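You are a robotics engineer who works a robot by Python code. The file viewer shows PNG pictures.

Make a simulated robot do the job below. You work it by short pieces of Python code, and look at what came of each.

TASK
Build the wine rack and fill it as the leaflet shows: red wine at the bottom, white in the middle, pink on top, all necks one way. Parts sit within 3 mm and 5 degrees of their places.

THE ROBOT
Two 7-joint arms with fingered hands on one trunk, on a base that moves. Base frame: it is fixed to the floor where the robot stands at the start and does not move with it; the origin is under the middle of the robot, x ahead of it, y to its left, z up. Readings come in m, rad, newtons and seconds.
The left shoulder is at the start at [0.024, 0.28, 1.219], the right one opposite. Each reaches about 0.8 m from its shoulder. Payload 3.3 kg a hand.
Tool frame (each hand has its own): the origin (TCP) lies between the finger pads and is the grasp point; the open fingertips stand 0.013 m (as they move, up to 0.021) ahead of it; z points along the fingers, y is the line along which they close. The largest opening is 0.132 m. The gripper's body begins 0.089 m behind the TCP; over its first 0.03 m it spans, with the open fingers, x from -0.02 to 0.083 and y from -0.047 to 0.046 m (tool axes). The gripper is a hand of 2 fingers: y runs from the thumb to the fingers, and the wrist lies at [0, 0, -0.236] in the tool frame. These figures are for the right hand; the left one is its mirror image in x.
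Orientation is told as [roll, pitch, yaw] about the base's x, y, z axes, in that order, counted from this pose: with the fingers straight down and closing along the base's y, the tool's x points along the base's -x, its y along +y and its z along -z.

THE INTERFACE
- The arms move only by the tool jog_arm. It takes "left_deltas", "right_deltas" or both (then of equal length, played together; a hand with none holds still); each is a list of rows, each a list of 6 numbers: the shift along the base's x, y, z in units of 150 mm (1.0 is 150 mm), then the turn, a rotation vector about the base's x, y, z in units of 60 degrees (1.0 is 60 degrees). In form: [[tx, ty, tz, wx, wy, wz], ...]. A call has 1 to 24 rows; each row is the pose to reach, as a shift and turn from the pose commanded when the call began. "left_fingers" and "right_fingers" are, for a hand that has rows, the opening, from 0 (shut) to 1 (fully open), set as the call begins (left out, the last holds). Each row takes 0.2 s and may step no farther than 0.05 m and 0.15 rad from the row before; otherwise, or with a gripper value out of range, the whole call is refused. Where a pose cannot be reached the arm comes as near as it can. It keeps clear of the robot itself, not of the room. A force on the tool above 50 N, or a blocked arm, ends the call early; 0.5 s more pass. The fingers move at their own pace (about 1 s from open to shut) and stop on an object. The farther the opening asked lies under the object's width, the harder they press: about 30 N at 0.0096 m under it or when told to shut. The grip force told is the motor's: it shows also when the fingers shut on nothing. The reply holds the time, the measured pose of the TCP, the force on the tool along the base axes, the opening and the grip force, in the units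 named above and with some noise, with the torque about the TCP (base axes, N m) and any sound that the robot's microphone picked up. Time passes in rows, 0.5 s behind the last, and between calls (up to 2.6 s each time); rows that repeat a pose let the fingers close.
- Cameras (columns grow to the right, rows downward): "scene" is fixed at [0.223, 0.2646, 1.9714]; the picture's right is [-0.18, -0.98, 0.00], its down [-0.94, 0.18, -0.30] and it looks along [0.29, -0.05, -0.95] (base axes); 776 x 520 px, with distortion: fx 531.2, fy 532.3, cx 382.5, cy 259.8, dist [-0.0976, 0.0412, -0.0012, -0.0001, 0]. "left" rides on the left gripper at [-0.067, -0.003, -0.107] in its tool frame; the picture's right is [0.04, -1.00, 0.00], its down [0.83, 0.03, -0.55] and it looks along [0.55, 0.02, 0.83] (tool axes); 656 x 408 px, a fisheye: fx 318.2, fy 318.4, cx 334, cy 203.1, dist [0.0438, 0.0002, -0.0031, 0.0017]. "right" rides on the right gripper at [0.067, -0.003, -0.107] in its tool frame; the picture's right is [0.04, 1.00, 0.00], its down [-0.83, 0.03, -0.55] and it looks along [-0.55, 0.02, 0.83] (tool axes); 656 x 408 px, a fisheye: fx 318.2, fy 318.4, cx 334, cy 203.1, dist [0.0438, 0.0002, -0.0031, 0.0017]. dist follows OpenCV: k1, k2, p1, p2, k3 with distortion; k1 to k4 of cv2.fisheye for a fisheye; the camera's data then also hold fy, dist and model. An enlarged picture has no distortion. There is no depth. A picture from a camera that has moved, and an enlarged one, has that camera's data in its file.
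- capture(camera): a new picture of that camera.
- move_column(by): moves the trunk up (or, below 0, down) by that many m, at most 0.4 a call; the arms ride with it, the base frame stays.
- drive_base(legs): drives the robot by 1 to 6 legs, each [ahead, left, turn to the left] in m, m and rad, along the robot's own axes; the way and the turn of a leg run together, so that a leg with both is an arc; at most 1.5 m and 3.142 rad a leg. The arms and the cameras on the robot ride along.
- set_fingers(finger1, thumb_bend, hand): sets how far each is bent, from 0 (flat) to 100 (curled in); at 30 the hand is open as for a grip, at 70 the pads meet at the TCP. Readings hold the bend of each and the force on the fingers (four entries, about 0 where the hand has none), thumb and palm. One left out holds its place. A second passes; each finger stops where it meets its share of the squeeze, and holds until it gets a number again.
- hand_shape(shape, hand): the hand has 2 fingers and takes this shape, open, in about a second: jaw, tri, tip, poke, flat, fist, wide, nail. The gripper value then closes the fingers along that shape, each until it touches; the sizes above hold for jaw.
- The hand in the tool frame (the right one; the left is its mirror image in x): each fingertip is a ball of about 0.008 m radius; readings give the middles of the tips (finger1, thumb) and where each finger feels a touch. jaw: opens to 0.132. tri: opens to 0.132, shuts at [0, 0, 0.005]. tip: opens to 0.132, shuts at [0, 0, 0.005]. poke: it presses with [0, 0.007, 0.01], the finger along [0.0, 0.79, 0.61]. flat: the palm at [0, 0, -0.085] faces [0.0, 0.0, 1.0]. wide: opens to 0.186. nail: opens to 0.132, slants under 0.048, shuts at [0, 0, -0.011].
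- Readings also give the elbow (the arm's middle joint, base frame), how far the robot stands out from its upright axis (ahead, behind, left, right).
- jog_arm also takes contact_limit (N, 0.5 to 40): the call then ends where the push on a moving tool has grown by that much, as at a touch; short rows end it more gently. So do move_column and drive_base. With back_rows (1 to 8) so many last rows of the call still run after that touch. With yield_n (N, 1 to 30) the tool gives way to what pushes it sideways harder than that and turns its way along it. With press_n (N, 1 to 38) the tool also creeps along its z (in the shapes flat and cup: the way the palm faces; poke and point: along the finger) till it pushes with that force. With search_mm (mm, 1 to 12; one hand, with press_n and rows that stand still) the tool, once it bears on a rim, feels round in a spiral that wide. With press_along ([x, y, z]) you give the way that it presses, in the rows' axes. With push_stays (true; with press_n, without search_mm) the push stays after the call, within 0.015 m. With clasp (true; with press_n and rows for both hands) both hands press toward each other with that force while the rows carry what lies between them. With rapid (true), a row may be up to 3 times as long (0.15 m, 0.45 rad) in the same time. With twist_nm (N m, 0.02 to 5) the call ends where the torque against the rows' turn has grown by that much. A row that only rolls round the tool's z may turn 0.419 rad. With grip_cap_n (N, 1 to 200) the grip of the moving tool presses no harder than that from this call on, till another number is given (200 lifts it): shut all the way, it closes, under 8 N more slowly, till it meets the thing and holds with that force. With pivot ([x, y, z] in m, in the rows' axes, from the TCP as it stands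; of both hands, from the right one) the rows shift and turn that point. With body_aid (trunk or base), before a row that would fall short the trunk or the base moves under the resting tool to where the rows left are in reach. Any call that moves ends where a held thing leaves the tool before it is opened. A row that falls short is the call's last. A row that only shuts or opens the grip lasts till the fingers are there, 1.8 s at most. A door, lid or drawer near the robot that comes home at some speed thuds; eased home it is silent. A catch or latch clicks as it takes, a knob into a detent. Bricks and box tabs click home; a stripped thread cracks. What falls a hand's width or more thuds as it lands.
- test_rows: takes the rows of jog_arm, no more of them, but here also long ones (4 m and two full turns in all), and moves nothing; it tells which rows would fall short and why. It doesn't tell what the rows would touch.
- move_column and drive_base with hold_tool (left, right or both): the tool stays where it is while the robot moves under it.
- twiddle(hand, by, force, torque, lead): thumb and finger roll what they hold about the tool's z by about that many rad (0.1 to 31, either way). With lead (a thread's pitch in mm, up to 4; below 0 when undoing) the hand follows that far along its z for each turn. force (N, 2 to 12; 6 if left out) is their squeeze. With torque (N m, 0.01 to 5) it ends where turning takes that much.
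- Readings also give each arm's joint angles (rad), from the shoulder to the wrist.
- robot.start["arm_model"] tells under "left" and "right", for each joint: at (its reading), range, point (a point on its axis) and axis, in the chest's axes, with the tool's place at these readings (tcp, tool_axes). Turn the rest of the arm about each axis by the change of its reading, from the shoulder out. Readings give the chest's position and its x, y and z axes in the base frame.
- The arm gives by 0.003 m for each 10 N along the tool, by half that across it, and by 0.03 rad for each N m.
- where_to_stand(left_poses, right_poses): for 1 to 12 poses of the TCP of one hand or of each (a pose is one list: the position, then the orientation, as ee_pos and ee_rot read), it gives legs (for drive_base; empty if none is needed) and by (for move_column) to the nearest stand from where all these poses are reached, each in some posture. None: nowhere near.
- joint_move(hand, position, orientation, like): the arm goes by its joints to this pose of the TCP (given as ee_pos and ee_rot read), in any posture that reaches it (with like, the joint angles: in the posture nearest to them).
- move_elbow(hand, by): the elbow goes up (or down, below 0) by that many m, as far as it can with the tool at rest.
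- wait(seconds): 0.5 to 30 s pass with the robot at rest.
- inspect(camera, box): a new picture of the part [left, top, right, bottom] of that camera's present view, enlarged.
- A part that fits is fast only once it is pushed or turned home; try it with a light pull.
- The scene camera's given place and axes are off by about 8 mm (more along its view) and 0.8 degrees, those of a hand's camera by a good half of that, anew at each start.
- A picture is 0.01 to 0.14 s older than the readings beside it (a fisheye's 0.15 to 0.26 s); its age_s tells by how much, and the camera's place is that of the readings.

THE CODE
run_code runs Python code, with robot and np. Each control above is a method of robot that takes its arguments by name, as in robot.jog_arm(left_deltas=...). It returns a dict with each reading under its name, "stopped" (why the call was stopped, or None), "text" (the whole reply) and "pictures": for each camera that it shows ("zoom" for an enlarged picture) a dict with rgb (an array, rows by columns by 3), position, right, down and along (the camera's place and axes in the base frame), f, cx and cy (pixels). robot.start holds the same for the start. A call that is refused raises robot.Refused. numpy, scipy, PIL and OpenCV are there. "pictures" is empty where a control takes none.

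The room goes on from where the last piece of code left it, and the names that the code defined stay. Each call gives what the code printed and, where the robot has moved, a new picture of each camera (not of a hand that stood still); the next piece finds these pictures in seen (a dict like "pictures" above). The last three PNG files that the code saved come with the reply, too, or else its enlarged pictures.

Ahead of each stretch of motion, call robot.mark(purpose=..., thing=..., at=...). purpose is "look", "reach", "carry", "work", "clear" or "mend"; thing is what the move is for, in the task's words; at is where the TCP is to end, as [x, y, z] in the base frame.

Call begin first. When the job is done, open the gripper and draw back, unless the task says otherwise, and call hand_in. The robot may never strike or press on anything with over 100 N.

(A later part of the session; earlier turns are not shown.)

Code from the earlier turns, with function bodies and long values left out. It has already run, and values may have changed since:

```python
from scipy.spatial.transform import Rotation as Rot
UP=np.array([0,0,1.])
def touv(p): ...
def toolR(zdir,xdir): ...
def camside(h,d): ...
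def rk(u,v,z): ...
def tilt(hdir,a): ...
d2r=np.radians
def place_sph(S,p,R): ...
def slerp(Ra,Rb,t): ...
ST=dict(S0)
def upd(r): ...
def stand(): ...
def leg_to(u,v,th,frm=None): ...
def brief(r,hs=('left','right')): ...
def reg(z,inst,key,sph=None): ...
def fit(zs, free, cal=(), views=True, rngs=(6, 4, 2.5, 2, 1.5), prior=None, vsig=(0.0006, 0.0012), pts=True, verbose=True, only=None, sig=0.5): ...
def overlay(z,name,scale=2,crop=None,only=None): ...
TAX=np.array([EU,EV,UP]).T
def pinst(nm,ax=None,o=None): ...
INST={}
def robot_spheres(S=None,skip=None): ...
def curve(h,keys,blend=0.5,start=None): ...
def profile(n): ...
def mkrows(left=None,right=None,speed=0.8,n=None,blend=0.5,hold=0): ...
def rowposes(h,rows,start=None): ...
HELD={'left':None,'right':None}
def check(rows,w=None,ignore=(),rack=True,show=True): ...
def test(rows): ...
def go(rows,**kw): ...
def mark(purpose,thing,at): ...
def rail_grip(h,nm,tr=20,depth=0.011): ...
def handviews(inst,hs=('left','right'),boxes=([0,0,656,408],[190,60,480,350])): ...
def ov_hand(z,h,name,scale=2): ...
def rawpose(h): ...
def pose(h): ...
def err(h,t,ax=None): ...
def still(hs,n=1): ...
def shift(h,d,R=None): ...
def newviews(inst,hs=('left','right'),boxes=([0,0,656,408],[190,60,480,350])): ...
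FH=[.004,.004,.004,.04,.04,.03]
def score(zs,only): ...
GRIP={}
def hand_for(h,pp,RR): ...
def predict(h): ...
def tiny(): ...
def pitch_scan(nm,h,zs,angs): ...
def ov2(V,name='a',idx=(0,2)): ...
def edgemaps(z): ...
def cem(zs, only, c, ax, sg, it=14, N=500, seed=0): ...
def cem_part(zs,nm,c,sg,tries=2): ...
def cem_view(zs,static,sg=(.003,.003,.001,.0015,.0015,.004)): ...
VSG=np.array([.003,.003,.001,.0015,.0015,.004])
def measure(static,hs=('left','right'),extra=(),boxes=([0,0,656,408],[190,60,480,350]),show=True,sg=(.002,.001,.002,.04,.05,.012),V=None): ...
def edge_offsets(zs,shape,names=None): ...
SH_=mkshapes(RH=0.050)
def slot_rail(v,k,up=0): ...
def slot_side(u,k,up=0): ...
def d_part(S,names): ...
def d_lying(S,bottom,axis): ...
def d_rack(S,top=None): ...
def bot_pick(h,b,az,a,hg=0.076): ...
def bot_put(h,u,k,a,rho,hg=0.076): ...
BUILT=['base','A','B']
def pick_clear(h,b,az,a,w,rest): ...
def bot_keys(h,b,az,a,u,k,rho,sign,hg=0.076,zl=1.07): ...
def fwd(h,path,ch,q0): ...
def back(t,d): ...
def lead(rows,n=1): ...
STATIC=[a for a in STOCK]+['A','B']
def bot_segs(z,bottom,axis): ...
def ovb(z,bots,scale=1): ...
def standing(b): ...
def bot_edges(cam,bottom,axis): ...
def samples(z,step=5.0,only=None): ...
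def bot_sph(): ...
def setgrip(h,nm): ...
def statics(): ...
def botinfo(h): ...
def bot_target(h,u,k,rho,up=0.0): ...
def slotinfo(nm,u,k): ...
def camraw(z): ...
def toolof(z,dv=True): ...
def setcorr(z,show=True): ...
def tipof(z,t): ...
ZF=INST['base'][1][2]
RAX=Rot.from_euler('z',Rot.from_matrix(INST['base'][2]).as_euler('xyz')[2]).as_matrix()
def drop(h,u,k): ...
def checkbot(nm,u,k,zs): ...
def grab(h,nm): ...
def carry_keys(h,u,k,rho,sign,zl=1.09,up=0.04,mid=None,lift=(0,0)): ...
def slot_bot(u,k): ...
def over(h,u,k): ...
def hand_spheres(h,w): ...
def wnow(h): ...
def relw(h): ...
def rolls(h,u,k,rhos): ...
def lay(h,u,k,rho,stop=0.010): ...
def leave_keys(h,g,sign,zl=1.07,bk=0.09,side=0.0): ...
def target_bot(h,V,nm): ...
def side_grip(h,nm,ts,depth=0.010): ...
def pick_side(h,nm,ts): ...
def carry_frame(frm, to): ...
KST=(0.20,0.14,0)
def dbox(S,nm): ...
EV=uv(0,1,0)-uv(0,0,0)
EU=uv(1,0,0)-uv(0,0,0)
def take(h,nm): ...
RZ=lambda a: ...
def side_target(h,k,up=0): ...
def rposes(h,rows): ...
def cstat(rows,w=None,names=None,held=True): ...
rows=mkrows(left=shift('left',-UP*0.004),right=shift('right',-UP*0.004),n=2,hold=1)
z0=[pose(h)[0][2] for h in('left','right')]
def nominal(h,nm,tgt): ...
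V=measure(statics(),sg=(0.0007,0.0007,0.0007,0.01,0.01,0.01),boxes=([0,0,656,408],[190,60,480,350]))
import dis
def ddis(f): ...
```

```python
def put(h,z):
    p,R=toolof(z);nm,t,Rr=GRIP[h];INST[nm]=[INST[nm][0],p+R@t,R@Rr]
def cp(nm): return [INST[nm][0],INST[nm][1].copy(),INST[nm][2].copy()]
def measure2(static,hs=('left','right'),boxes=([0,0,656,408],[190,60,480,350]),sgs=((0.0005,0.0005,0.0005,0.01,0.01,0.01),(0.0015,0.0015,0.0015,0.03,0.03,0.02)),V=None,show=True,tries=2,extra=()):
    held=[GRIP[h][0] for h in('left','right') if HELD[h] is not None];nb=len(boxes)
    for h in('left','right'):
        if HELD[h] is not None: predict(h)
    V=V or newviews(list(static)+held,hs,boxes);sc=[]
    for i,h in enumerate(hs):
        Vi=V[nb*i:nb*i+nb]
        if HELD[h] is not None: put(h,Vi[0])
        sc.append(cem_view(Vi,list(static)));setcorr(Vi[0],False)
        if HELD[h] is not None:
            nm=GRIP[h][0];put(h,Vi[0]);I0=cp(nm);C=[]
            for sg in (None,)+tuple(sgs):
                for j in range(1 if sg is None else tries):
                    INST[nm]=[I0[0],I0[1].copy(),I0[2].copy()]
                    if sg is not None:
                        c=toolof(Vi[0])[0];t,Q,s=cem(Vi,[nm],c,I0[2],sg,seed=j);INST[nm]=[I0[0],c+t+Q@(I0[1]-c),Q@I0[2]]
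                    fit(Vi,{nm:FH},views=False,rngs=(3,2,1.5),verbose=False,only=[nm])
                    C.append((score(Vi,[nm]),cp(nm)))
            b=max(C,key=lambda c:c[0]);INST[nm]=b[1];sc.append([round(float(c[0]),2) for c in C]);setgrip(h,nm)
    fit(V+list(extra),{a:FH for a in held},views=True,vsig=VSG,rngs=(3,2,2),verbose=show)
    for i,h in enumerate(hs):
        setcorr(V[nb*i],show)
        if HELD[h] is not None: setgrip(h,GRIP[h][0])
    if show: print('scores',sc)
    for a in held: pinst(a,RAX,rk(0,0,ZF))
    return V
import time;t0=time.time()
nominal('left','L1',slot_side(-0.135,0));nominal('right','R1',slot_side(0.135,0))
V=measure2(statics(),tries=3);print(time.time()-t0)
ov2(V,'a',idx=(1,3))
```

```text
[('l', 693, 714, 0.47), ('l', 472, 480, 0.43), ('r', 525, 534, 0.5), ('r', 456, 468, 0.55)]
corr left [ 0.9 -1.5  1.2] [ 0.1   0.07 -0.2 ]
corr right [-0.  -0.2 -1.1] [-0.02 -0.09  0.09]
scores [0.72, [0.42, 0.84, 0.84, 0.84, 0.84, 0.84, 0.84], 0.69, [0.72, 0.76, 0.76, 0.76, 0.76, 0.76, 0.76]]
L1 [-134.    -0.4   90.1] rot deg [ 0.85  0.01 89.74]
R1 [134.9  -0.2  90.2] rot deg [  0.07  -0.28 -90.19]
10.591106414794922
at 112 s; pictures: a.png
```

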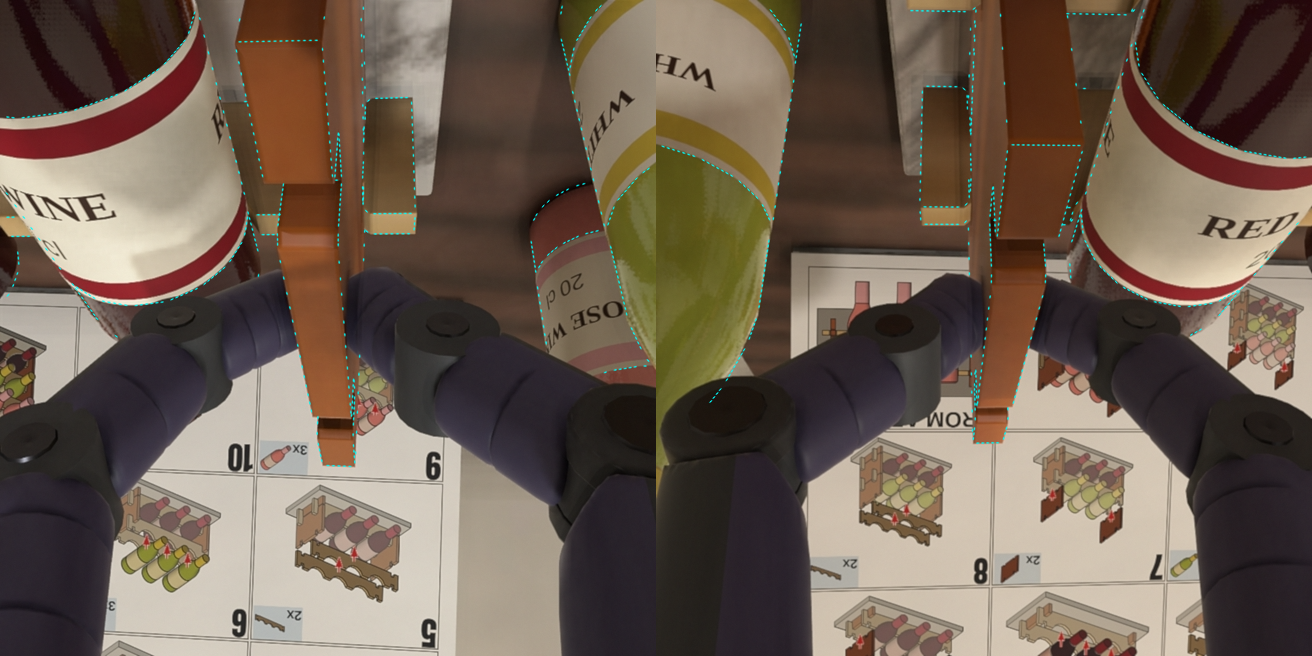

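```python
def poly_d(P,X):
    # signed distance of 2D points X to polygon P (negative inside)
    A=P;B=np.roll(P,-1,0);D=B-A;t=np.clip(((X[:,None]-A)*D).sum(-1)/(D*D).sum(-1),0,1)
    d=np.linalg.norm(X[:,None]-A-t[...,None]*D,axis=-1).min(1)
    c=((A[:,1]>X[:,None,1])!=(B[:,1]>X[:,None,1]))&(X[:,None,0]<A[:,0]+(X[:,None,1]-A[:,1])*D[:,0]/np.where(D[:,1]==0,1,D[:,1]))
    return np.where(c.sum(1)%2==1,-d,d)
def dbox(S,nm):
    k,p,R=INST[nm];L=(S[:,:3]-p)@R;d2=np.maximum(poly_d(SH_[k][0],L[:,[0,2]]),0)
    d=np.hypot(d2,np.maximum(np.abs(L[:,1])-0.0045,0))-S[:,3];return d.min(),d.argmin()
def rail_grip2(h,nm,tr=20,depth=0.013,off=0.030):
    k,p,R=INST[nm];s=1 if h=='left' else -1;ex=R[:,0]*[1,1,0];ex/=np.linalg.norm(ex);ex=ex*np.sign(ex@EU)
    Rt=toolR(tilt(s*ex,d2r(tr)),camside(h,-s*ex));return p-s*off*ex-UP*depth-0.0045*Rt[:,2],Rt
def dhh(a,b,wa=0.009,wb=0.009):
    A=place_sph(hand_spheres('left',wa),*a);B=place_sph(hand_spheres('right',wb),*b)
    return (np.linalg.norm(A[:,None,:3]-B[None,:,:3],axis=-1)-A[:,None,3]-B[None,:,3]).min()
for tr in(20,12):
  for off,dp in((0.04,0.011),(0.032,0.010),(0.030,0.011),(0.028,0.012),(0.028,0.014),(0.025,0.016),(0.022,0.019),(0.018,0.022)):
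    a=rail_grip2('left','r4',tr,dp,off);b=rail_grip2('right','r5',tr,dp,off)
    m=-poly_d(SH_['rail'][0],np.array([[off,-dp]]))[0]
    print(tr,off,dp,'edge',round(m*1000,1),'thumb-nb',[round(dbox(place_sph(hand_spheres('left',w),*a),'r3')[0]*1000,1) for w in(0.015,0.009)],'hands',round(dhh(a,b,0.015)*1000),round(dhh((a[0]+EV*0.04,a[1]),b)*1000))
```

```text
20 0.04 0.011 edge 11.0 thumb-nb [np.float64(0.1), np.float64(2.3)] hands 64 76
20 0.032 0.01 edge 8.6 thumb-nb [np.float64(0.5), np.float64(2.6)] hands 49 61
20 0.03 0.011 edge 7.4 thumb-nb [np.float64(0.1), np.float64(2.3)] hands 45 58
20 0.028 0.012 edge 6.2 thumb-nb [np.float64(-0.3), np.float64(1.8)] hands 41 54
20 0.028 0.014 edge 7.3 thumb-nb [np.float64(-1.1), np.float64(0.6)] hands 41 54
20 0.025 0.016 edge 5.9 thumb-nb [np.float64(-2.3), np.float64(-0.3)] hands 35 48
20 0.022 0.019 edge 6.6 thumb-nb [np.float64(-3.2), np.float64(-1.9)] hands 29 43
20 0.018 0.022 edge 7.1 thumb-nb [np.float64(-5.1), np.float64(-4.5)] hands 21 36
12 0.04 0.011 edge 11.0 thumb-nb [np.float64(0.3), np.float64(2.5)] hands 53 67
12 0.032 0.01 edge 8.6 thumb-nb [np.float64(0.8), np.float64(2.9)] hands 37 53
12 0.03 0.011 edge 7.4 thumb-nb [np.float64(0.3), np.float64(2.5)] hands 33 50
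12 0.028 0.012 edge 6.2 thumb-nb [np.float64(-0.1), np.float64(2.2)] hands 30 47
12 0.028 0.014 edge 7.3 thumb-nb [np.float64(-0.6), np.float64(1.0)] hands 30 47
12 0.025 0.016 edge 5.9 thumb-nb [np.float64(-1.9), np.float64(-0.0)] hands 24 42
12 0.022 0.019 edge 6.6 thumb-nb [np.float64(-2.8), np.float64(-0.9)] hands 18 37
12 0.018 0.022 edge 7.1 thumb-nb [np.float64(-2.6), np.float64(-2.2)] hands 11 30
at 112 s; pictures: none, as the robot has not moved
```

```python
def placed(h,nm):
    HELD[h]=None
    if nm not in STATIC: STATIC.append(nm)
    if nm not in BUILT: BUILT.append(nm)
RST=(-0.40,0.136,0)
gL=rail_grip2('left','r4',20,0.011,0.030);gR=rail_grip2('right','r5',20,0.011,0.030)
cf=carry_frame(stand(),RST)
tL=cf((gL[0]+UP*0.205,gL[1]));tR=cf((gR[0]+UP*0.205,gR[1]))
print(touv(tL[0]),touv(tR[0]))
HL,HR=HELD['left'],HELD['right'];HELD['left']=HELD['right']=None
pL=pose('left');pR=pose('right')
kl=[(pL[0]+UP*0.04,pL[1]),(pL[0]+UP*0.10-EV*0.02+EU*0.005,slerp(pL[1],tL[1],0.15)),tL]
kr=[(pR[0]+UP*0.04,pR[1]),(pR[0]+UP*0.10-EV*0.02-EU*0.02,slerp(pR[1],tR[1],0.15)),tR]
rows=lead(mkrows(left=kl,right=kr,speed=0.8))
check(rows,w={'left':0.017,'right':0.017});cstat(rows,w={'left':0.017,'right':0.017},names=['L1','R1']);test(rows)
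r2_=mkrows(left=kl+[cf(gL)],right=kr+[cf(gR)],speed=1.0);check(r2_,w={'left':0.017,'right':0.017},rack=False);test(r2_)
HELD['left'],HELD['right']=HL,HR
```

```text
[0.1066 0.5261 1.0533] [0.17   0.4904 1.0533]
left 18 rows {'bottle': (0.032, 0), 'leaf': (0.209, 0), 'rack': (0.026, 0), 'other': (0.044, 17), 'marg': (0.401, 0)} qend [ 2.15  0.39 -2.06  1.85 -0.79  0.46  0.01]
right 18 rows {'bottle': (0.028, 0), 'leaf': (0.194, 0), 'rack': (0.025, 0), 'other': (0.044, 17), 'marg': (0.45, 0)} qend [ 2.09  0.06 -1.89  1.74 -0.83  0.39  0.27]
left hand [  4   4  18  48  66  75  81  85  89  92  94  96  99 102 104 107 108 109] 
   held []
right hand [  4   4  15  43  64  74  83  93 103 114 125 137 151 160 152 147 144 143] 
   held []
test: every row is in reach
left fingertips at the last pose, as now bent (base frame): [[0.529, 0.042, 1.046], [0.546, 0.048, 1.047]]
right fingertips at the last pose, as now bent (base frame): [[0.51, -0.027, 1.046], [0.528, -0.022, 1.047]]
left 17 rows {'bottle': (0.032, 0), 'leaf': (0.216, 0), 'rack': (-0.008, 14), 'other': (0.044, 16), 'marg': (0.337, 15)} qend [ 1.65  0.29 -2.23  1.65 -0.59  0.1  -0.21]
right 17 rows {'bottle': (0.03, 0), 'leaf': (0.201, 0), 'rack': (-0.003, 16), 'other': (0.044, 16), 'marg': (0.353, 16)} qend [ 1.61 -0.05 -2.15  1.54 -0.64  0.03  0.04]
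test: every row is in reach
left fingertips at the last pose, as now bent (base frame): [[0.529, 0.042, 0.841], [0.546, 0.048, 0.842]]
right fingertips at the last pose, as now bent (base frame): [[0.51, -0.027, 0.841], [0.528, -0.022, 0.842]]
at 112 s; pictures: scene
```

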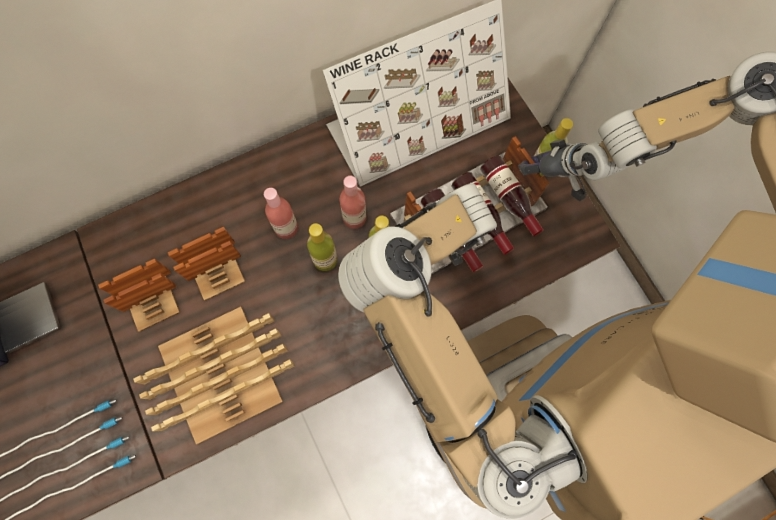

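```python
placed('left','L1');placed('right','R1')
mark('clear','side boards',tL[0])
r=go(rows,left_fingers=0.115,right_fingers=0.115)
err('left',tL);err('right',tR)
V=measure2(statics())
fit(V,{'L1':FH,'R1':FH},views=True,vsig=VSG,rngs=(4,3,2,2))
for a in('L1','R1'):pinst(a,RAX,rk(0,0,ZF))
ov2(V,'a')
```

```text
t 118.4 stopped None stand (np.float64(0.199), np.float64(0.1419), np.float64(-0.2)) chest z 1.2521 []
  left uvz [0.1074 0.5273 1.0514] F [-0.8, 0.1, 0.0] T [-0.01, -0.01, -0.03] w 0.0158 grip 0.1 q [ 2.18  0.37 -2.1   1.87 -0.74  0.45  0.06]
  right uvz [0.1697 0.4923 1.0487] F [0.1, -0.1, 0.0] T [-0.01, 0.01, -0.01] w 0.0149 grip 0.1 q [ 2.09  0.07 -1.89  1.76 -0.83  0.38  0.27]
  >> ["left joints allow a turn about the tool's z of: [3.142, -3.142]", "right joints allow a turn about the tool's z of: [2.967, -3.665]"]
err left [ 0.8  1.2 -1.8] [0.1  0.08 0.39]
err right [-0.3  1.9 -4.6] [-0.34 -0.26  0.33]
[('l', 338, 346, 0.54), ('l', 423, 441, 0.7), ('r', 387, 393, 0.57), ('r', 527, 541, 0.58)]
corr left [-0.7 -1.5  0.6] [ 0.15  0.01 -0.06]
corr right [ 0.3 -1.5 -0.4] [ 0.04  0.07 -0.04]
scores [0.68, 0.7]
[('l', 345, 354, 0.41), ('l', 424, 443, 0.65), ('r', 392, 395, 0.5), ('r', 523, 534, 0.45)]
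L1 [-135.2    0.    90.3] rot deg [-0.19 -0.01 89.79]
R1 [135.8   0.   89. ] rot deg [  0.32   0.14 -89.46]
at 118 s; pictures: scene, right, left, a.png
```

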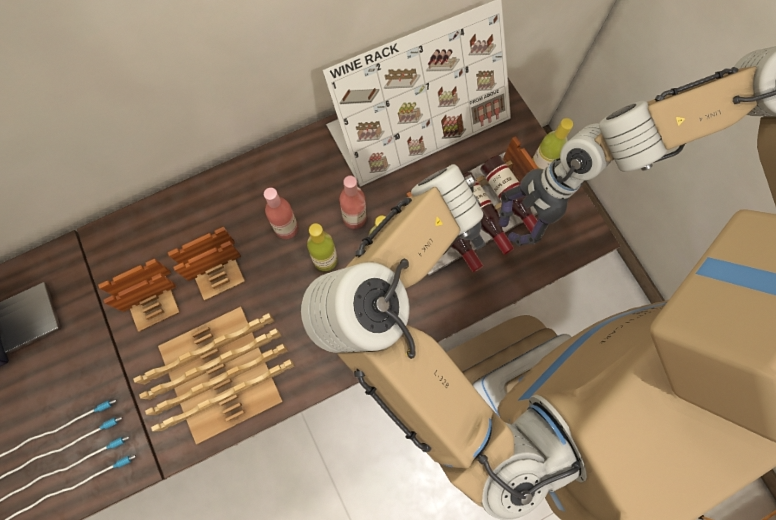

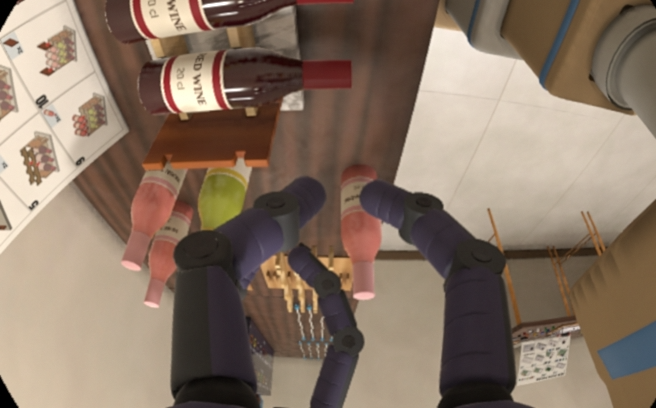

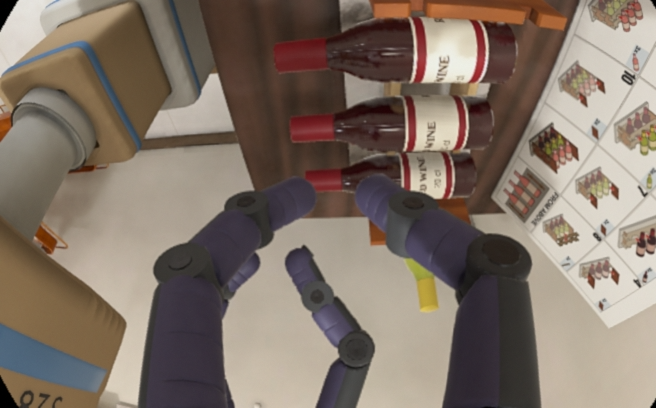

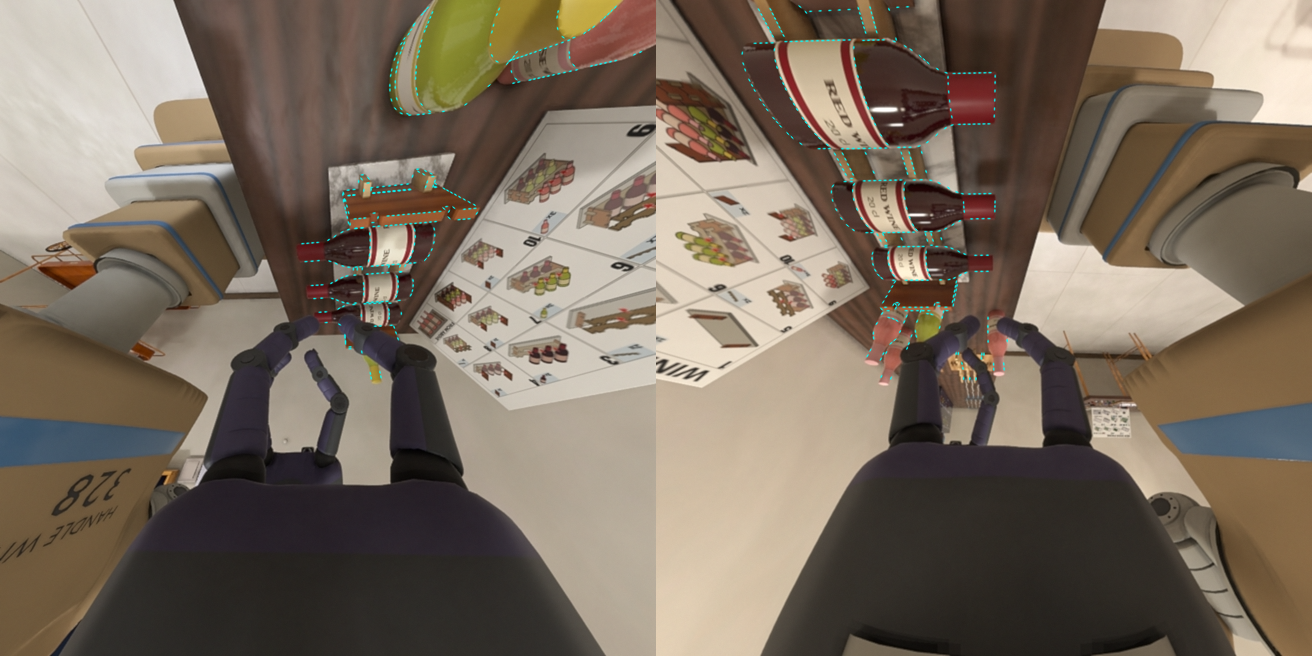

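```python
def setnom(nm,tgt):
    p,R=tgt;R0=INST[nm][2];R=max([R,R@RZ(180)],key=lambda Q:np.trace(Q.T@R0));INST[nm]=[INST[nm][0],p.copy(),R.copy()]
setnom('L1',slot_side(-0.135,0));setnom('R1',slot_side(0.135,0))
mark('reach','rails',gR[0])
r=upd(robot.drive_base(legs=[leg_to(*RST)]));brief(r)
V=measure2(statics())
gL=rail_grip2('left','r4',20,0.011,0.030);gR=rail_grip2('right','r5',20,0.011,0.030)
hL=(gL[0]+UP*0.036,gL[1]);hR=(gR[0]+UP*0.036,gR[1])
rows=mkrows(left=[hL],right=[hR],speed=0.8)
check(rows);cstat(rows);test(rows)
ov2(V,'a')
```

```text
t 122.2 stopped None stand (np.float64(-0.4082), np.float64(0.1341), np.float64(-0.49)) chest z 1.2522 []
  left uvz [-0.4995  0.5177  1.052 ] F [0.4, 0.6, -0.7] T [0.01, 0.0, -0.03] w 0.0158 grip 0.1 q [ 2.18  0.37 -2.1   1.87 -0.74  0.45  0.06]
  right uvz [-0.434   0.4814  1.0492] F [-0.3, -0.3, -0.6] T [0.02, -0.03, 0.0] w 0.0149 grip 0.1 q [ 2.09  0.07 -1.89  1.76 -0.83  0.38  0.27]
[('l', 612, 618, 0.3), ('l', 795, 805, 0.41), ('r', 561, 576, 0.31), ('r', 403, 408, 0.2)]
corr left [ 0.2 -1.8 -1.3] [-0.03 -0.05 -0.04]
corr right [ 0.8 -1.9 -0.6] [-0.05  0.24  0.05]
scores [0.76, 0.82]
left 5 rows {'bottle': (0.333, 4), 'leaf': (0.557, 4), 'rack': (0.529, 4), 'other': (0.044, 4), 'marg': (0.339, 4)} qend [ 1.76  0.28 -2.23  1.69 -0.6   0.15 -0.14]
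right 5 rows {'bottle': (0.192, 4), 'leaf': (0.461, 4), 'rack': (0.354, 4), 'other': (0.044, 4), 'marg': (0.399, 4)} qend [ 1.71 -0.   -2.12  1.63 -0.67  0.07  0.08]
left hand [156 117  77  38  20] 
   held []
right hand [155 116  77  38  19] 
   held []
test: every row is in reach
left fingertips at the last pose, as now bent (base frame): [[0.349, 0.612, 0.88], [0.378, 0.621, 0.881]]
right fingertips at the last pose, as now bent (base frame): [[0.331, 0.545, 0.881], [0.361, 0.554, 0.881]]
at 122 s; pictures: scene, right, left, a.png
```

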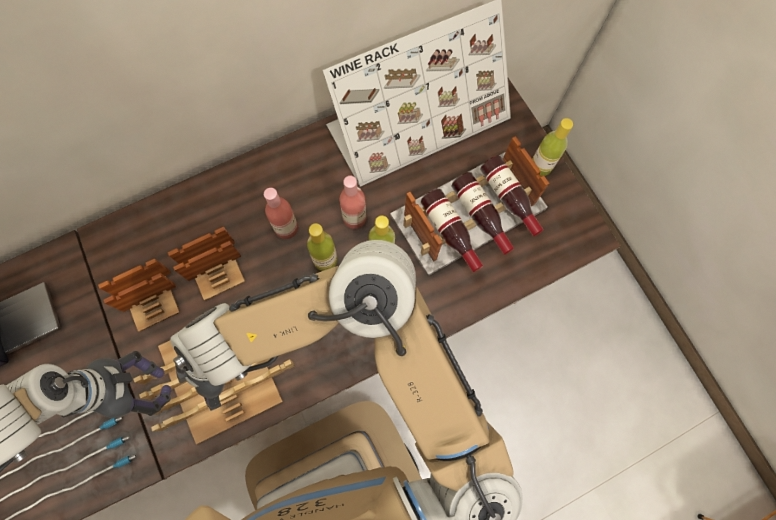

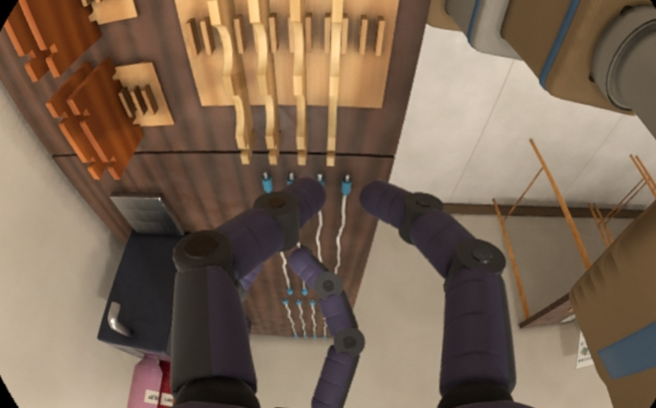

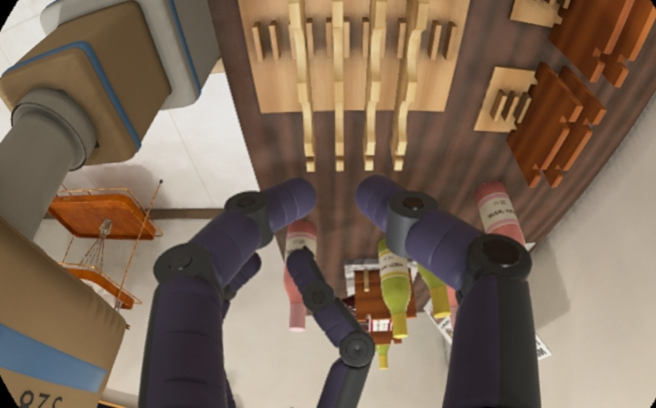

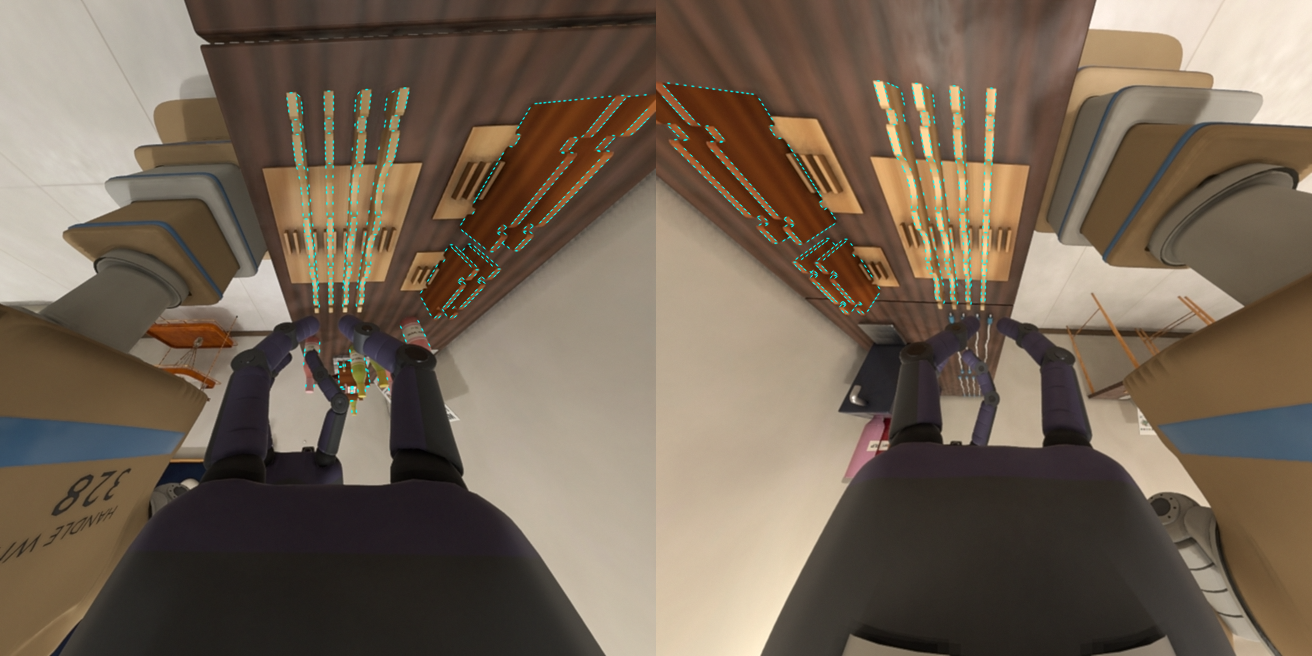

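```python
hL=(gL[0]+UP*0.065,gL[1])
rows=mkrows(left=[hL],right=[hR],speed=0.7)
mark('reach','rails',gR[0])
r=go(rows)
V=measure2(statics())
err('left',hL);err('right',hR)
print([ (k,ST[k]) for k in ST if 'tips' in k])
ov2(V,'a',idx=(1,3))
```

```text
t 124.4 stopped None stand (np.float64(-0.4079), np.float64(0.1342), np.float64(-0.49)) chest z 1.2529 []
  left uvz [-0.491   0.5208  0.9123] F [-0.4, 0.2, 0.3] T [0.02, 0.01, 0.0] w 0.0158 grip 0.0 q [ 1.82  0.3  -2.18  1.76 -0.66  0.18 -0.1 ]
  right uvz [-0.4271  0.484   0.8854] F [0.4, 0.0, -0.2] T [0.01, -0.02, 0.0] w 0.0149 grip 0.1 q [ 1.72 -0.   -2.12  1.66 -0.66  0.05  0.11]
  >> ["left joints allow a turn about the tool's z of: [2.967, -3.316]", "right joints allow a turn about the tool's z of: [3.316, -3.316]"]
[('l', 843, 857, 0.26), ('l', 773, 798, 0.36), ('r', 795, 810, 0.29), ('r', 588, 599, 0.33)]
corr left [ 0.2 -2.4 -0.9] [ 0.07  0.02 -0.16]
corr right [ 0.4 -1.8 -0.8] [-0.08  0.17  0.16]
scores [0.8, 0.78]
err left [ 0.1 -0.5 -0.6] [-0.26 -0.04  0.16]
err right [ 0.4 -0.6  0.8] [0.13 0.11 0.  ]
[('left_fingertips', [[0.0, 0.0149, 0.005], [0.0005, -0.0163, 0.0037]]), ('right_fingertips', [[-0.0001, 0.0145, 0.0049], [0.0008, -0.0162, 0.0047]])]
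at 124 s; pictures: scene, right, left, a.png
```

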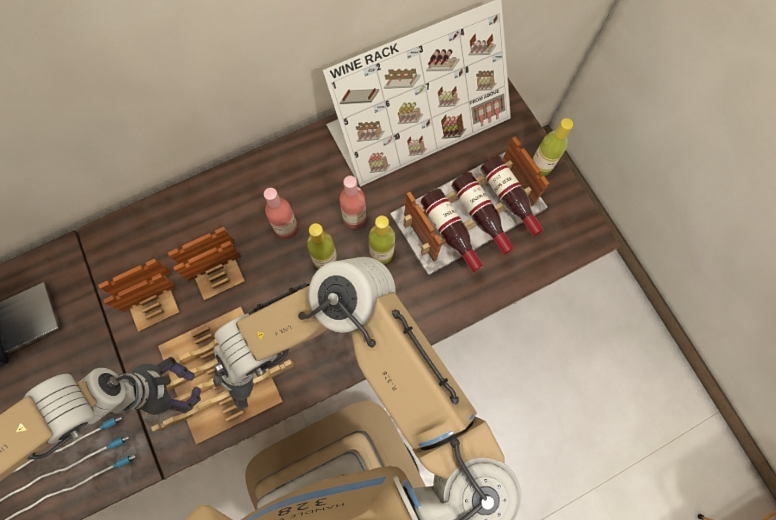

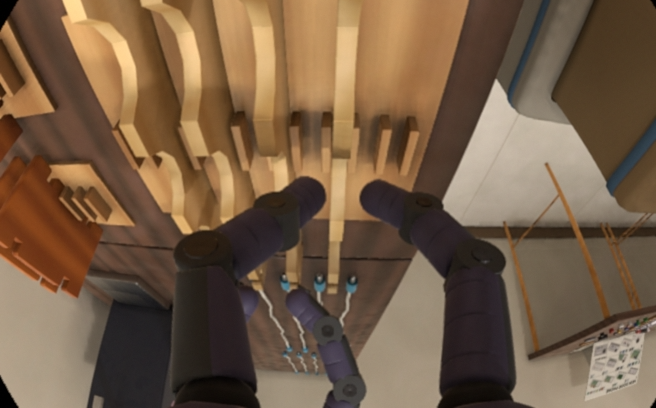

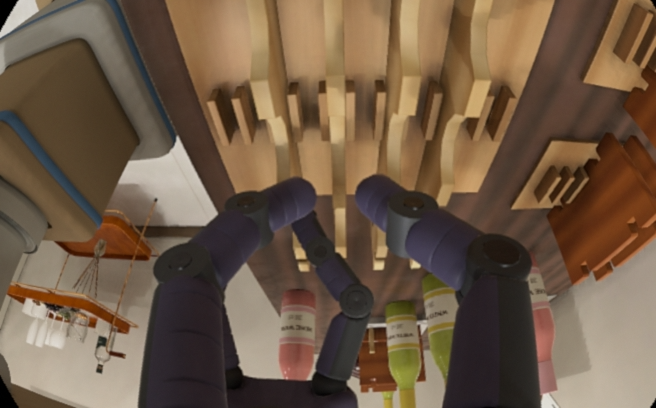

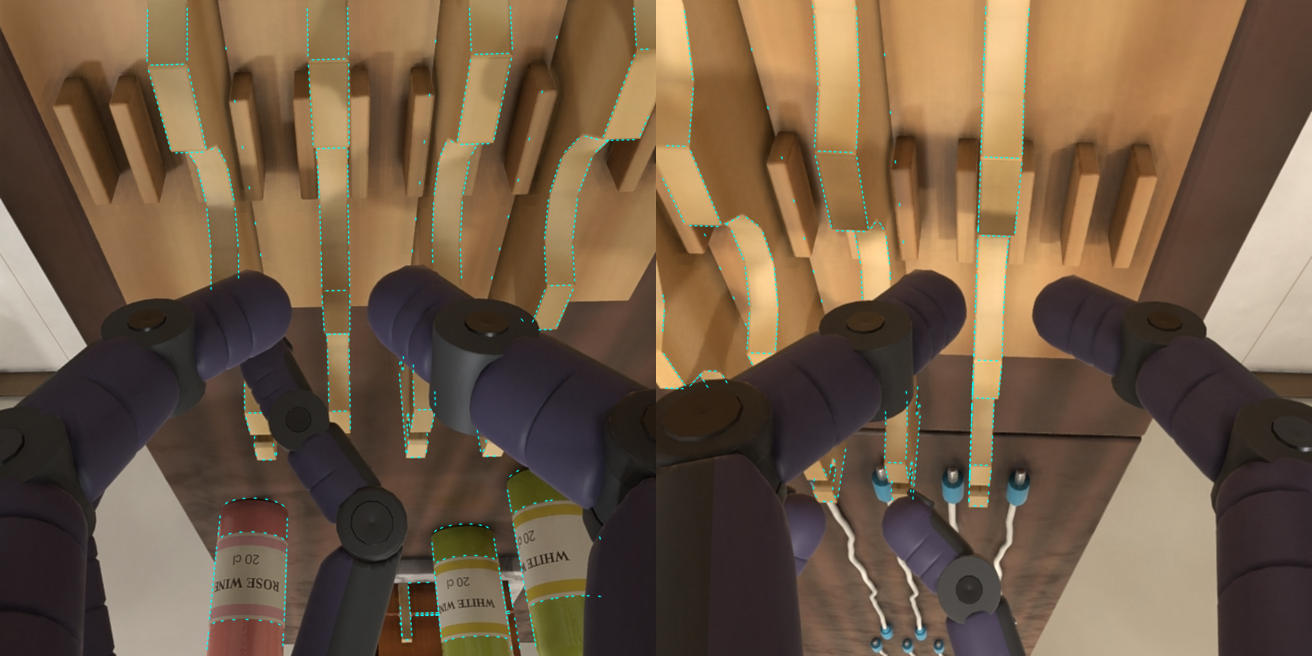

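```python
tR=(gR[0]-EV*0.001,gR[1])
rows=mkrows(right=[tR],speed=0.5)
mark('reach','rails',tR[0])
r=go(rows,contact_limit=5)
err('right',tR)
if r['stopped'] is None and max(ST['right_finger forces'])<1.5:
    r=go(still(('right',),1),right_fingers=0)
    print([ (k,ST[k]) for k in ST if k.startswith('right') and ('touch' in k or 'forces' in k or 'tips' in k)])
    take('right','r5')
    V=measure2(statics())
    ov2(V,'a',idx=(1,3))
```

```text
t 126.2 stopped None stand (np.float64(-0.4079), np.float64(0.1342), np.float64(-0.49)) chest z 1.2529 []
  right uvz [-0.4271  0.483   0.8484] F [-0.3, -0.2, 1.0] T [-0.03, 0.02, 0.01] w 0.0149 grip 0.0 q [ 1.63 -0.03 -2.17  1.58 -0.63  0.02  0.05]
  >> ["right joints allow a turn about the tool's z of: [3.491, -3.316]"]
err right [ 0.9 -0.7  0. ] [-0.03 -0.01  0.06]
t 127.5 stopped None stand (np.float64(-0.4079), np.float64(0.1342), np.float64(-0.49)) chest z 1.2529 []
  right uvz [-0.4269  0.4831  0.8481] F [-0.2, -0.3, 0.2] T [-0.02, 0.0, 0.03] w 0.0062 grip 29.9 q [ 1.63 -0.03 -2.17  1.58 -0.63  0.02  0.05]
  >> ["right joints allow a turn about the tool's z of: [3.491, -3.316]"]
[('right_finger forces', [27.7, 0.0, 0.0, 0.0, 28.0, 0.1]), ('right_fingertips', [[0.0006, 0.01, 0.0031], [0.0, -0.0083, 0.0033]]), ('right_touch', [[-0.0001, 0.0062, 0.0036], [0.0001, -0.0029, 0.0038]])]
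[('l', 845, 854, 0.27), ('l', 758, 778, 0.35), ('r', 879, 892, 0.34), ('r', 575, 611, 0.31)]
corr left [ 0.1 -2.1 -0.8] [-0.01  0.02 -0.16]
corr right [-0.4 -1.  -0.8] [-0.04  0.14  0.08]
scores [0.8, 0.76, [0.19, 0.79, 0.79, 0.8, 0.8]]
r5 [-670.9 -104.8   10.7] rot deg [ 3.02 -0.44 -3.53]
at 128 s; pictures: scene, right, a.png
```

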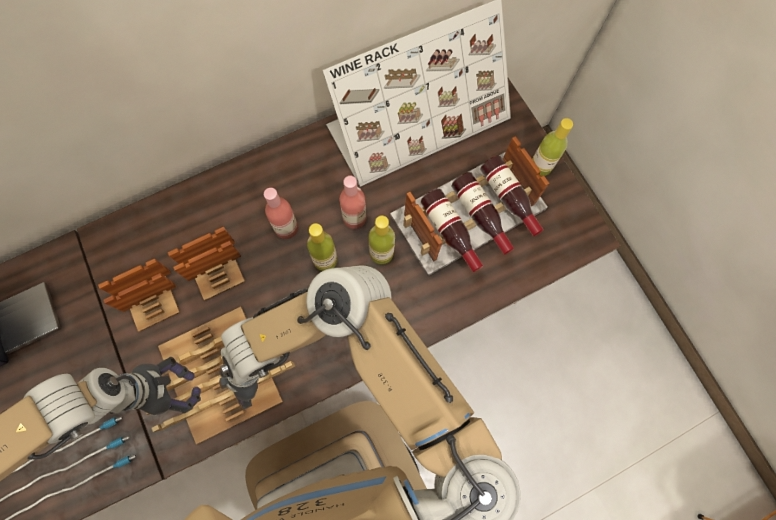

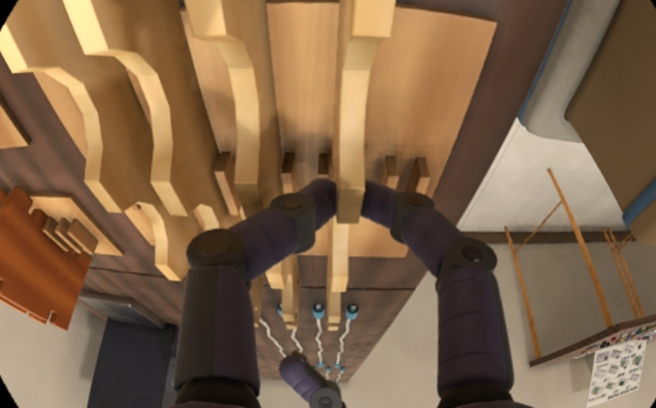

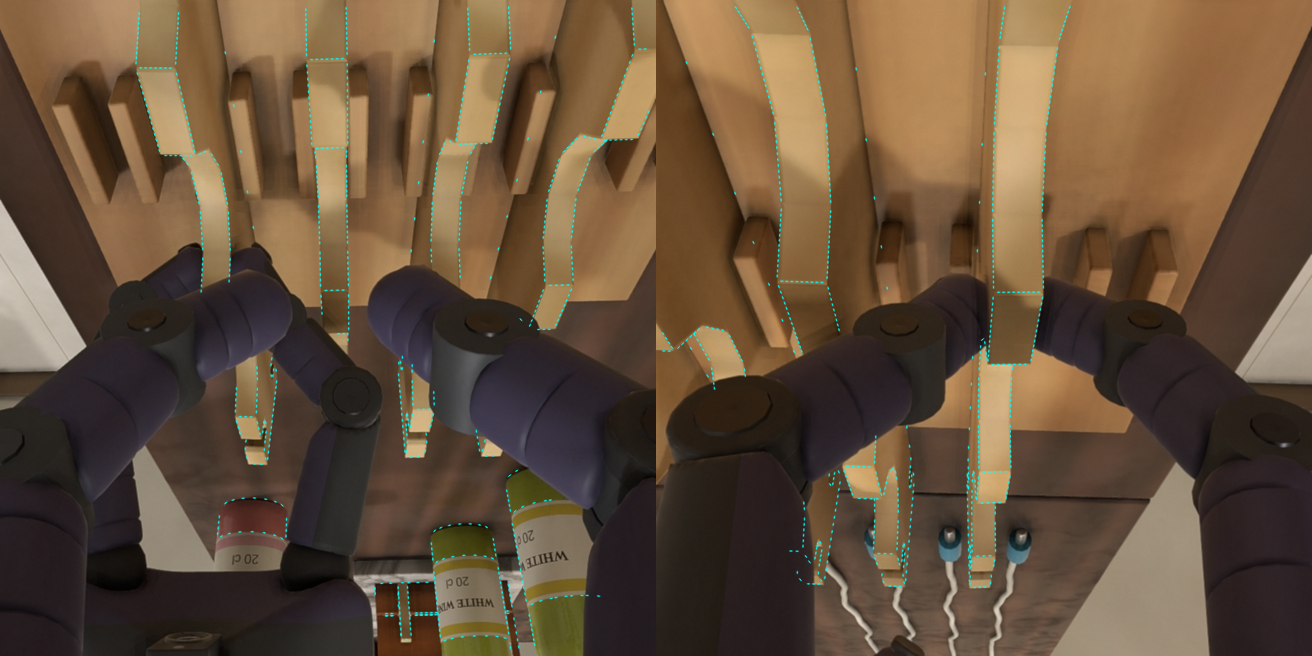

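```python
pR=pose('right');pL=pose('left')
tL=(gL[0]-EV*0.001,gL[1])
n=9;ts=np.arange(1,n+1)/n
sm=lambda x:(lambda y:y*y*(3-2*y))(np.clip(x,0,1))
def row(h,t):
    p,R=pose(h);return np.r_[(t[0]-p)/0.15,Rot.from_matrix(t[1]@R.T).as_rotvec()/(np.pi/3)].tolist()
rows={'right_deltas':[row('right',(pR[0]+UP*0.034*sm(t/0.45)-EV*0.040*sm((t-0.3)/0.45),pR[1])) for t in ts],
      'left_deltas':[row('left',(pL[0]+(tL[0]-pL[0])*np.array([sm(t/0.6),sm(t/0.6),sm((t-0.25)/0.75)]),slerp(pL[1],tL[1],sm(t/0.6)))) for t in ts]}
print(np.round(np.array(rows['right_deltas'])[:,:3]@TAX*150,1).T);print(np.round(np.array(rows['left_deltas'])[:,:3]@TAX*150,1).T)
check(rows);cstat(rows,names=['r3','r4'])
```

```text
[[  0.    0.   -0.   -0.    0.    0.   -0.   -0.   -0. ]
 [  0.    0.   -0.6  -9.7 -24.  -36.4 -40.  -40.  -40. ]
 [  5.2  16.7  28.3  34.   34.   34.   34.   34.   34. ]]
[[ -0.   -0.   -0.1  -0.1  -0.1  -0.1  -0.1  -0.1  -0.1]
 [ -0.1  -0.3  -0.5  -0.7  -0.8  -0.8  -0.8  -0.8  -0.8]
 [  0.    0.   -2.2 -10.8 -23.4 -37.7 -51.  -60.8 -64.6]]
left 9 rows {'bottle': (0.333, 0), 'leaf': (0.554, 8), 'rack': (0.526, 8), 'other': (0.016, 8), 'marg': (0.385, 7)} qend [ 1.62  0.29 -2.18  1.62 -0.63  0.09 -0.23]
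right 9 rows {'bottle': (0.183, 0), 'leaf': (0.439, 0), 'rack': (0.338, 0), 'heldrack': (0.351, 0), 'other': (0.016, 8), 'marg': (0.375, 0)} qend [ 1.67  0.01 -2.05  1.78 -0.74 -0.08  0.16]
left hand [47 47 44 36 24 11  3  3  1] 
   held []
right hand [ 5 11 18 28 40 51 54 54 54] 
   held [25 25 25 34 49 61 65 65 65]
at 128 s; pictures: none, as the robot has not moved
```

```python
mark('reach','rails',tL[0])
r=go(rows)
err('left',tL);print(ST['left_finger forces'])
if r['stopped'] is None and max(ST['left_finger forces'])<2.0:
    r=go(still(('left',),1),left_fingers=0)
    print([ (k,ST[k]) for k in ST if k.startswith('left') and ('touch' in k or 'forces' in k or 'tips' in k)])
    take('left','r4')
    V=measure2(statics(),sgs=((0.0005,0.0005,0.0005,0.01,0.01,0.01),(0.0015,0.0015,0.0015,0.04,0.05,0.015)))
    ov2(V,'a')
```

```text
t 129.7 stopped None stand (np.float64(-0.4079), np.float64(0.1342), np.float64(-0.49)) chest z 1.2495 []
  left uvz [-0.4918  0.5194  0.8483] F [-0.4, -0.6, -0.3] T [0.03, 0.01, 0.04] w 0.0158 grip 0.0 q [ 1.65  0.28 -2.19  1.66 -0.63  0.08 -0.21]
  right uvz [-0.429   0.4442  0.8828] F [0.5, 0.4, -0.7] T [-0.02, -0.01, 0.0] w 0.0063 grip 29.9 q [ 1.74 -0.01 -2.11  1.81 -0.68 -0.06  0.22]
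  >> ["left joints allow a turn about the tool's z of: [2.967, -3.491]", "right joints allow a turn about the tool's z of: [3.142, -2.793]"]
err left [-0.6 -0.2  0. ] [ 0.31  0.2  -0.34]
[0.0, 0.0, 0.0, 0.0, 0.0, 0.0]
t 131.0 stopped None stand (np.float64(-0.4079), np.float64(0.1342), np.float64(-0.49)) chest z 1.2495 []
  left uvz [-0.4914  0.5193  0.8484] F [0.5, -0.6, 1.1] T [-0.03, 0.0, -0.05] w 0.0067 grip 30.0 q [ 1.65  0.28 -2.19  1.66 -0.63  0.08 -0.2 ]
  >> ["left joints allow a turn about the tool's z of: [2.967, -3.491]"]
[('left_finger forces', [27.4, 0.0, 0.1, 0.0, 27.4, 0.1]), ('left_fingertips', [[0.0, 0.009, 0.0043], [0.0, -0.0084, 0.0029]]), ('left_touch', [[-0.0003, 0.0051, 0.0042], [0.0002, -0.005, 0.0038]])]
[('l', 987, 992, 0.38), ('l', 668, 704, 0.4), ('r', 816, 833, 0.31), ('r', 401, 418, 0.28)]
corr left [ 0.3 -2.3 -0.4] [-0.   -0.05 -0.13]
corr right [ 0.4 -1.5 -1.2] [-0.01  0.13  0.13]
scores [0.78, [0.29, 0.73, 0.73, 0.73, 0.73], 0.8, [0.61, 0.82, 0.82, 0.81, 0.81]]
r4 [-669.8  -68.2   10.4] rot deg [ 3.06  0.39 -2.65]
r5 [-674.1 -144.8   43.8] rot deg [ 3.18 -2.45 -3.76]
at 131 s; pictures: scene, right, left, a.png
```

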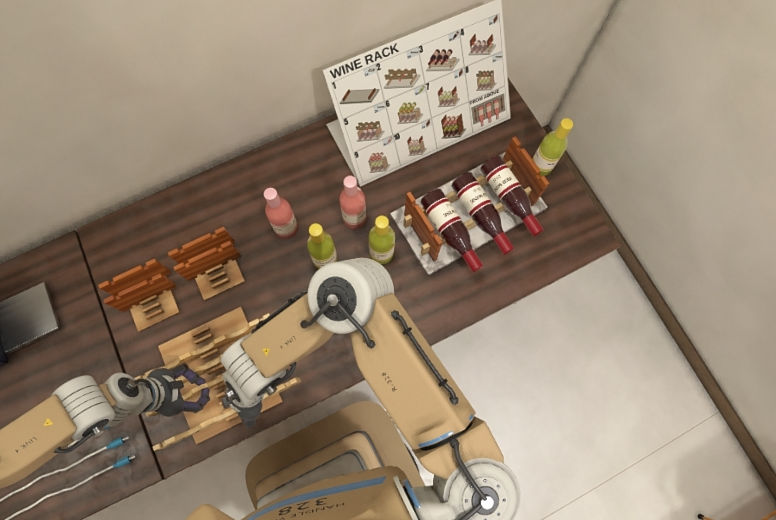

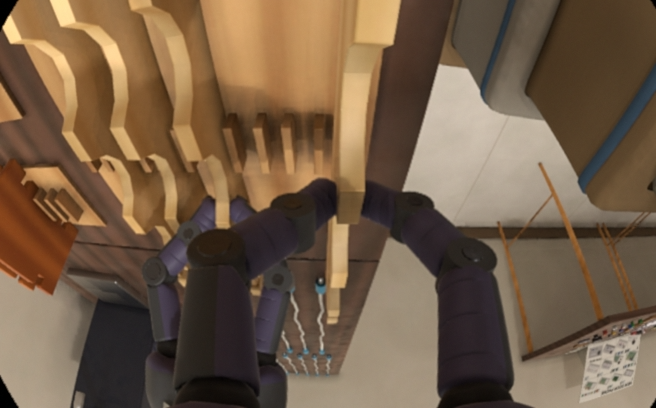

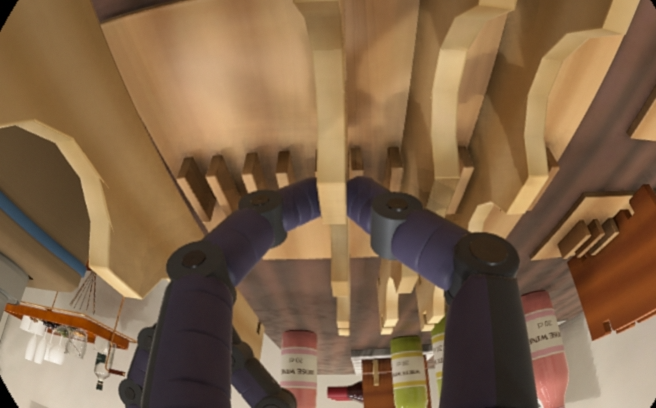

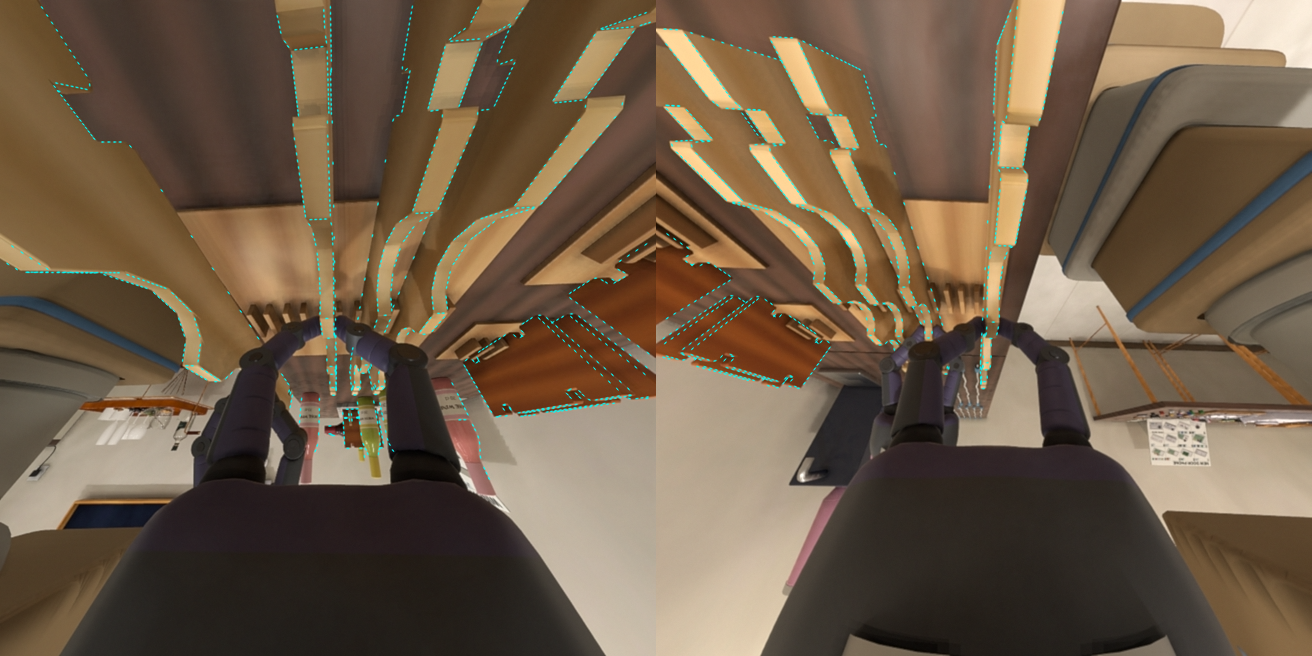

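```python
def rail_target(h,k,up=0):
    v=0.038 if h=='left' else -0.038;p,R=slot_rail(v,k,up)
    c=[hand_for(h,p,R@RZ(a)) for a in(0,180)];s=1 if h=='left' else -1
    return max(c,key=lambda t:s*t[1][:,2]@EU)
cf=carry_frame(stand(),KST)
cL=cf(rail_target('left',1,0.155));cR=cf(rail_target('right',1,0.155))
print(touv(cL[0]),touv(cR[0]))
pL=pose('left');pR=pose('right')
kl=[(pL[0]+UP*0.05,pL[1]),(pL[0]+UP*0.14+EV*0.01,pL[1]),cL]
kr=[(pR[0]+UP*0.03,pR[1]),(pR[0]+UP*0.11+EV*0.01,pR[1]),cR]
rows=mkrows(left=kl,right=kr,speed=0.5)
check(rows);cstat(rows);test(rows)
```

```text
[-0.4407  0.6547  1.1091] [-0.3732  0.5842  1.108 ]
left 16 rows {'bottle': (0.119, 13), 'leaf': (0.358, 15), 'rack': (0.522, 15), 'heldrack': (0.344, 15), 'other': (0.015, 5), 'marg': (0.165, 15)} qend [ 2.03 -0.2  -2.4   0.62 -0.8   1.22 -0.25]
right 16 rows {'bottle': (0.138, 15), 'leaf': (0.403, 15), 'rack': (0.359, 0), 'heldrack': (0.343, 15), 'other': (0.015, 5), 'marg': (0.395, 0)} qend [ 2.14  0.08 -2.08  1.23 -0.87  0.87 -0.21]
left hand [  7  14  28  49  71  94 115 135 154 171 188 204 213 217 220 222] 
   held [ 24  24  24  28  45  64  83 102 121 138 154 171 188 194 196 198]
right hand [ 87  95 103 115 127 138 148 158 168 180 192 206 221 231 238 241] 
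   held [100 100 101 105 111 118 124 131 140 150 161 174 188 199 207 210]
test: every row is in reach
left fingertips at the last pose, as now bent (base frame): [[0.498, 0.603, 1.106], [0.515, 0.609, 1.106]]
right fingertips at the last pose, as now bent (base frame): [[0.447, 0.521, 1.105], [0.464, 0.527, 1.105]]
at 131 s; pictures: scene
```

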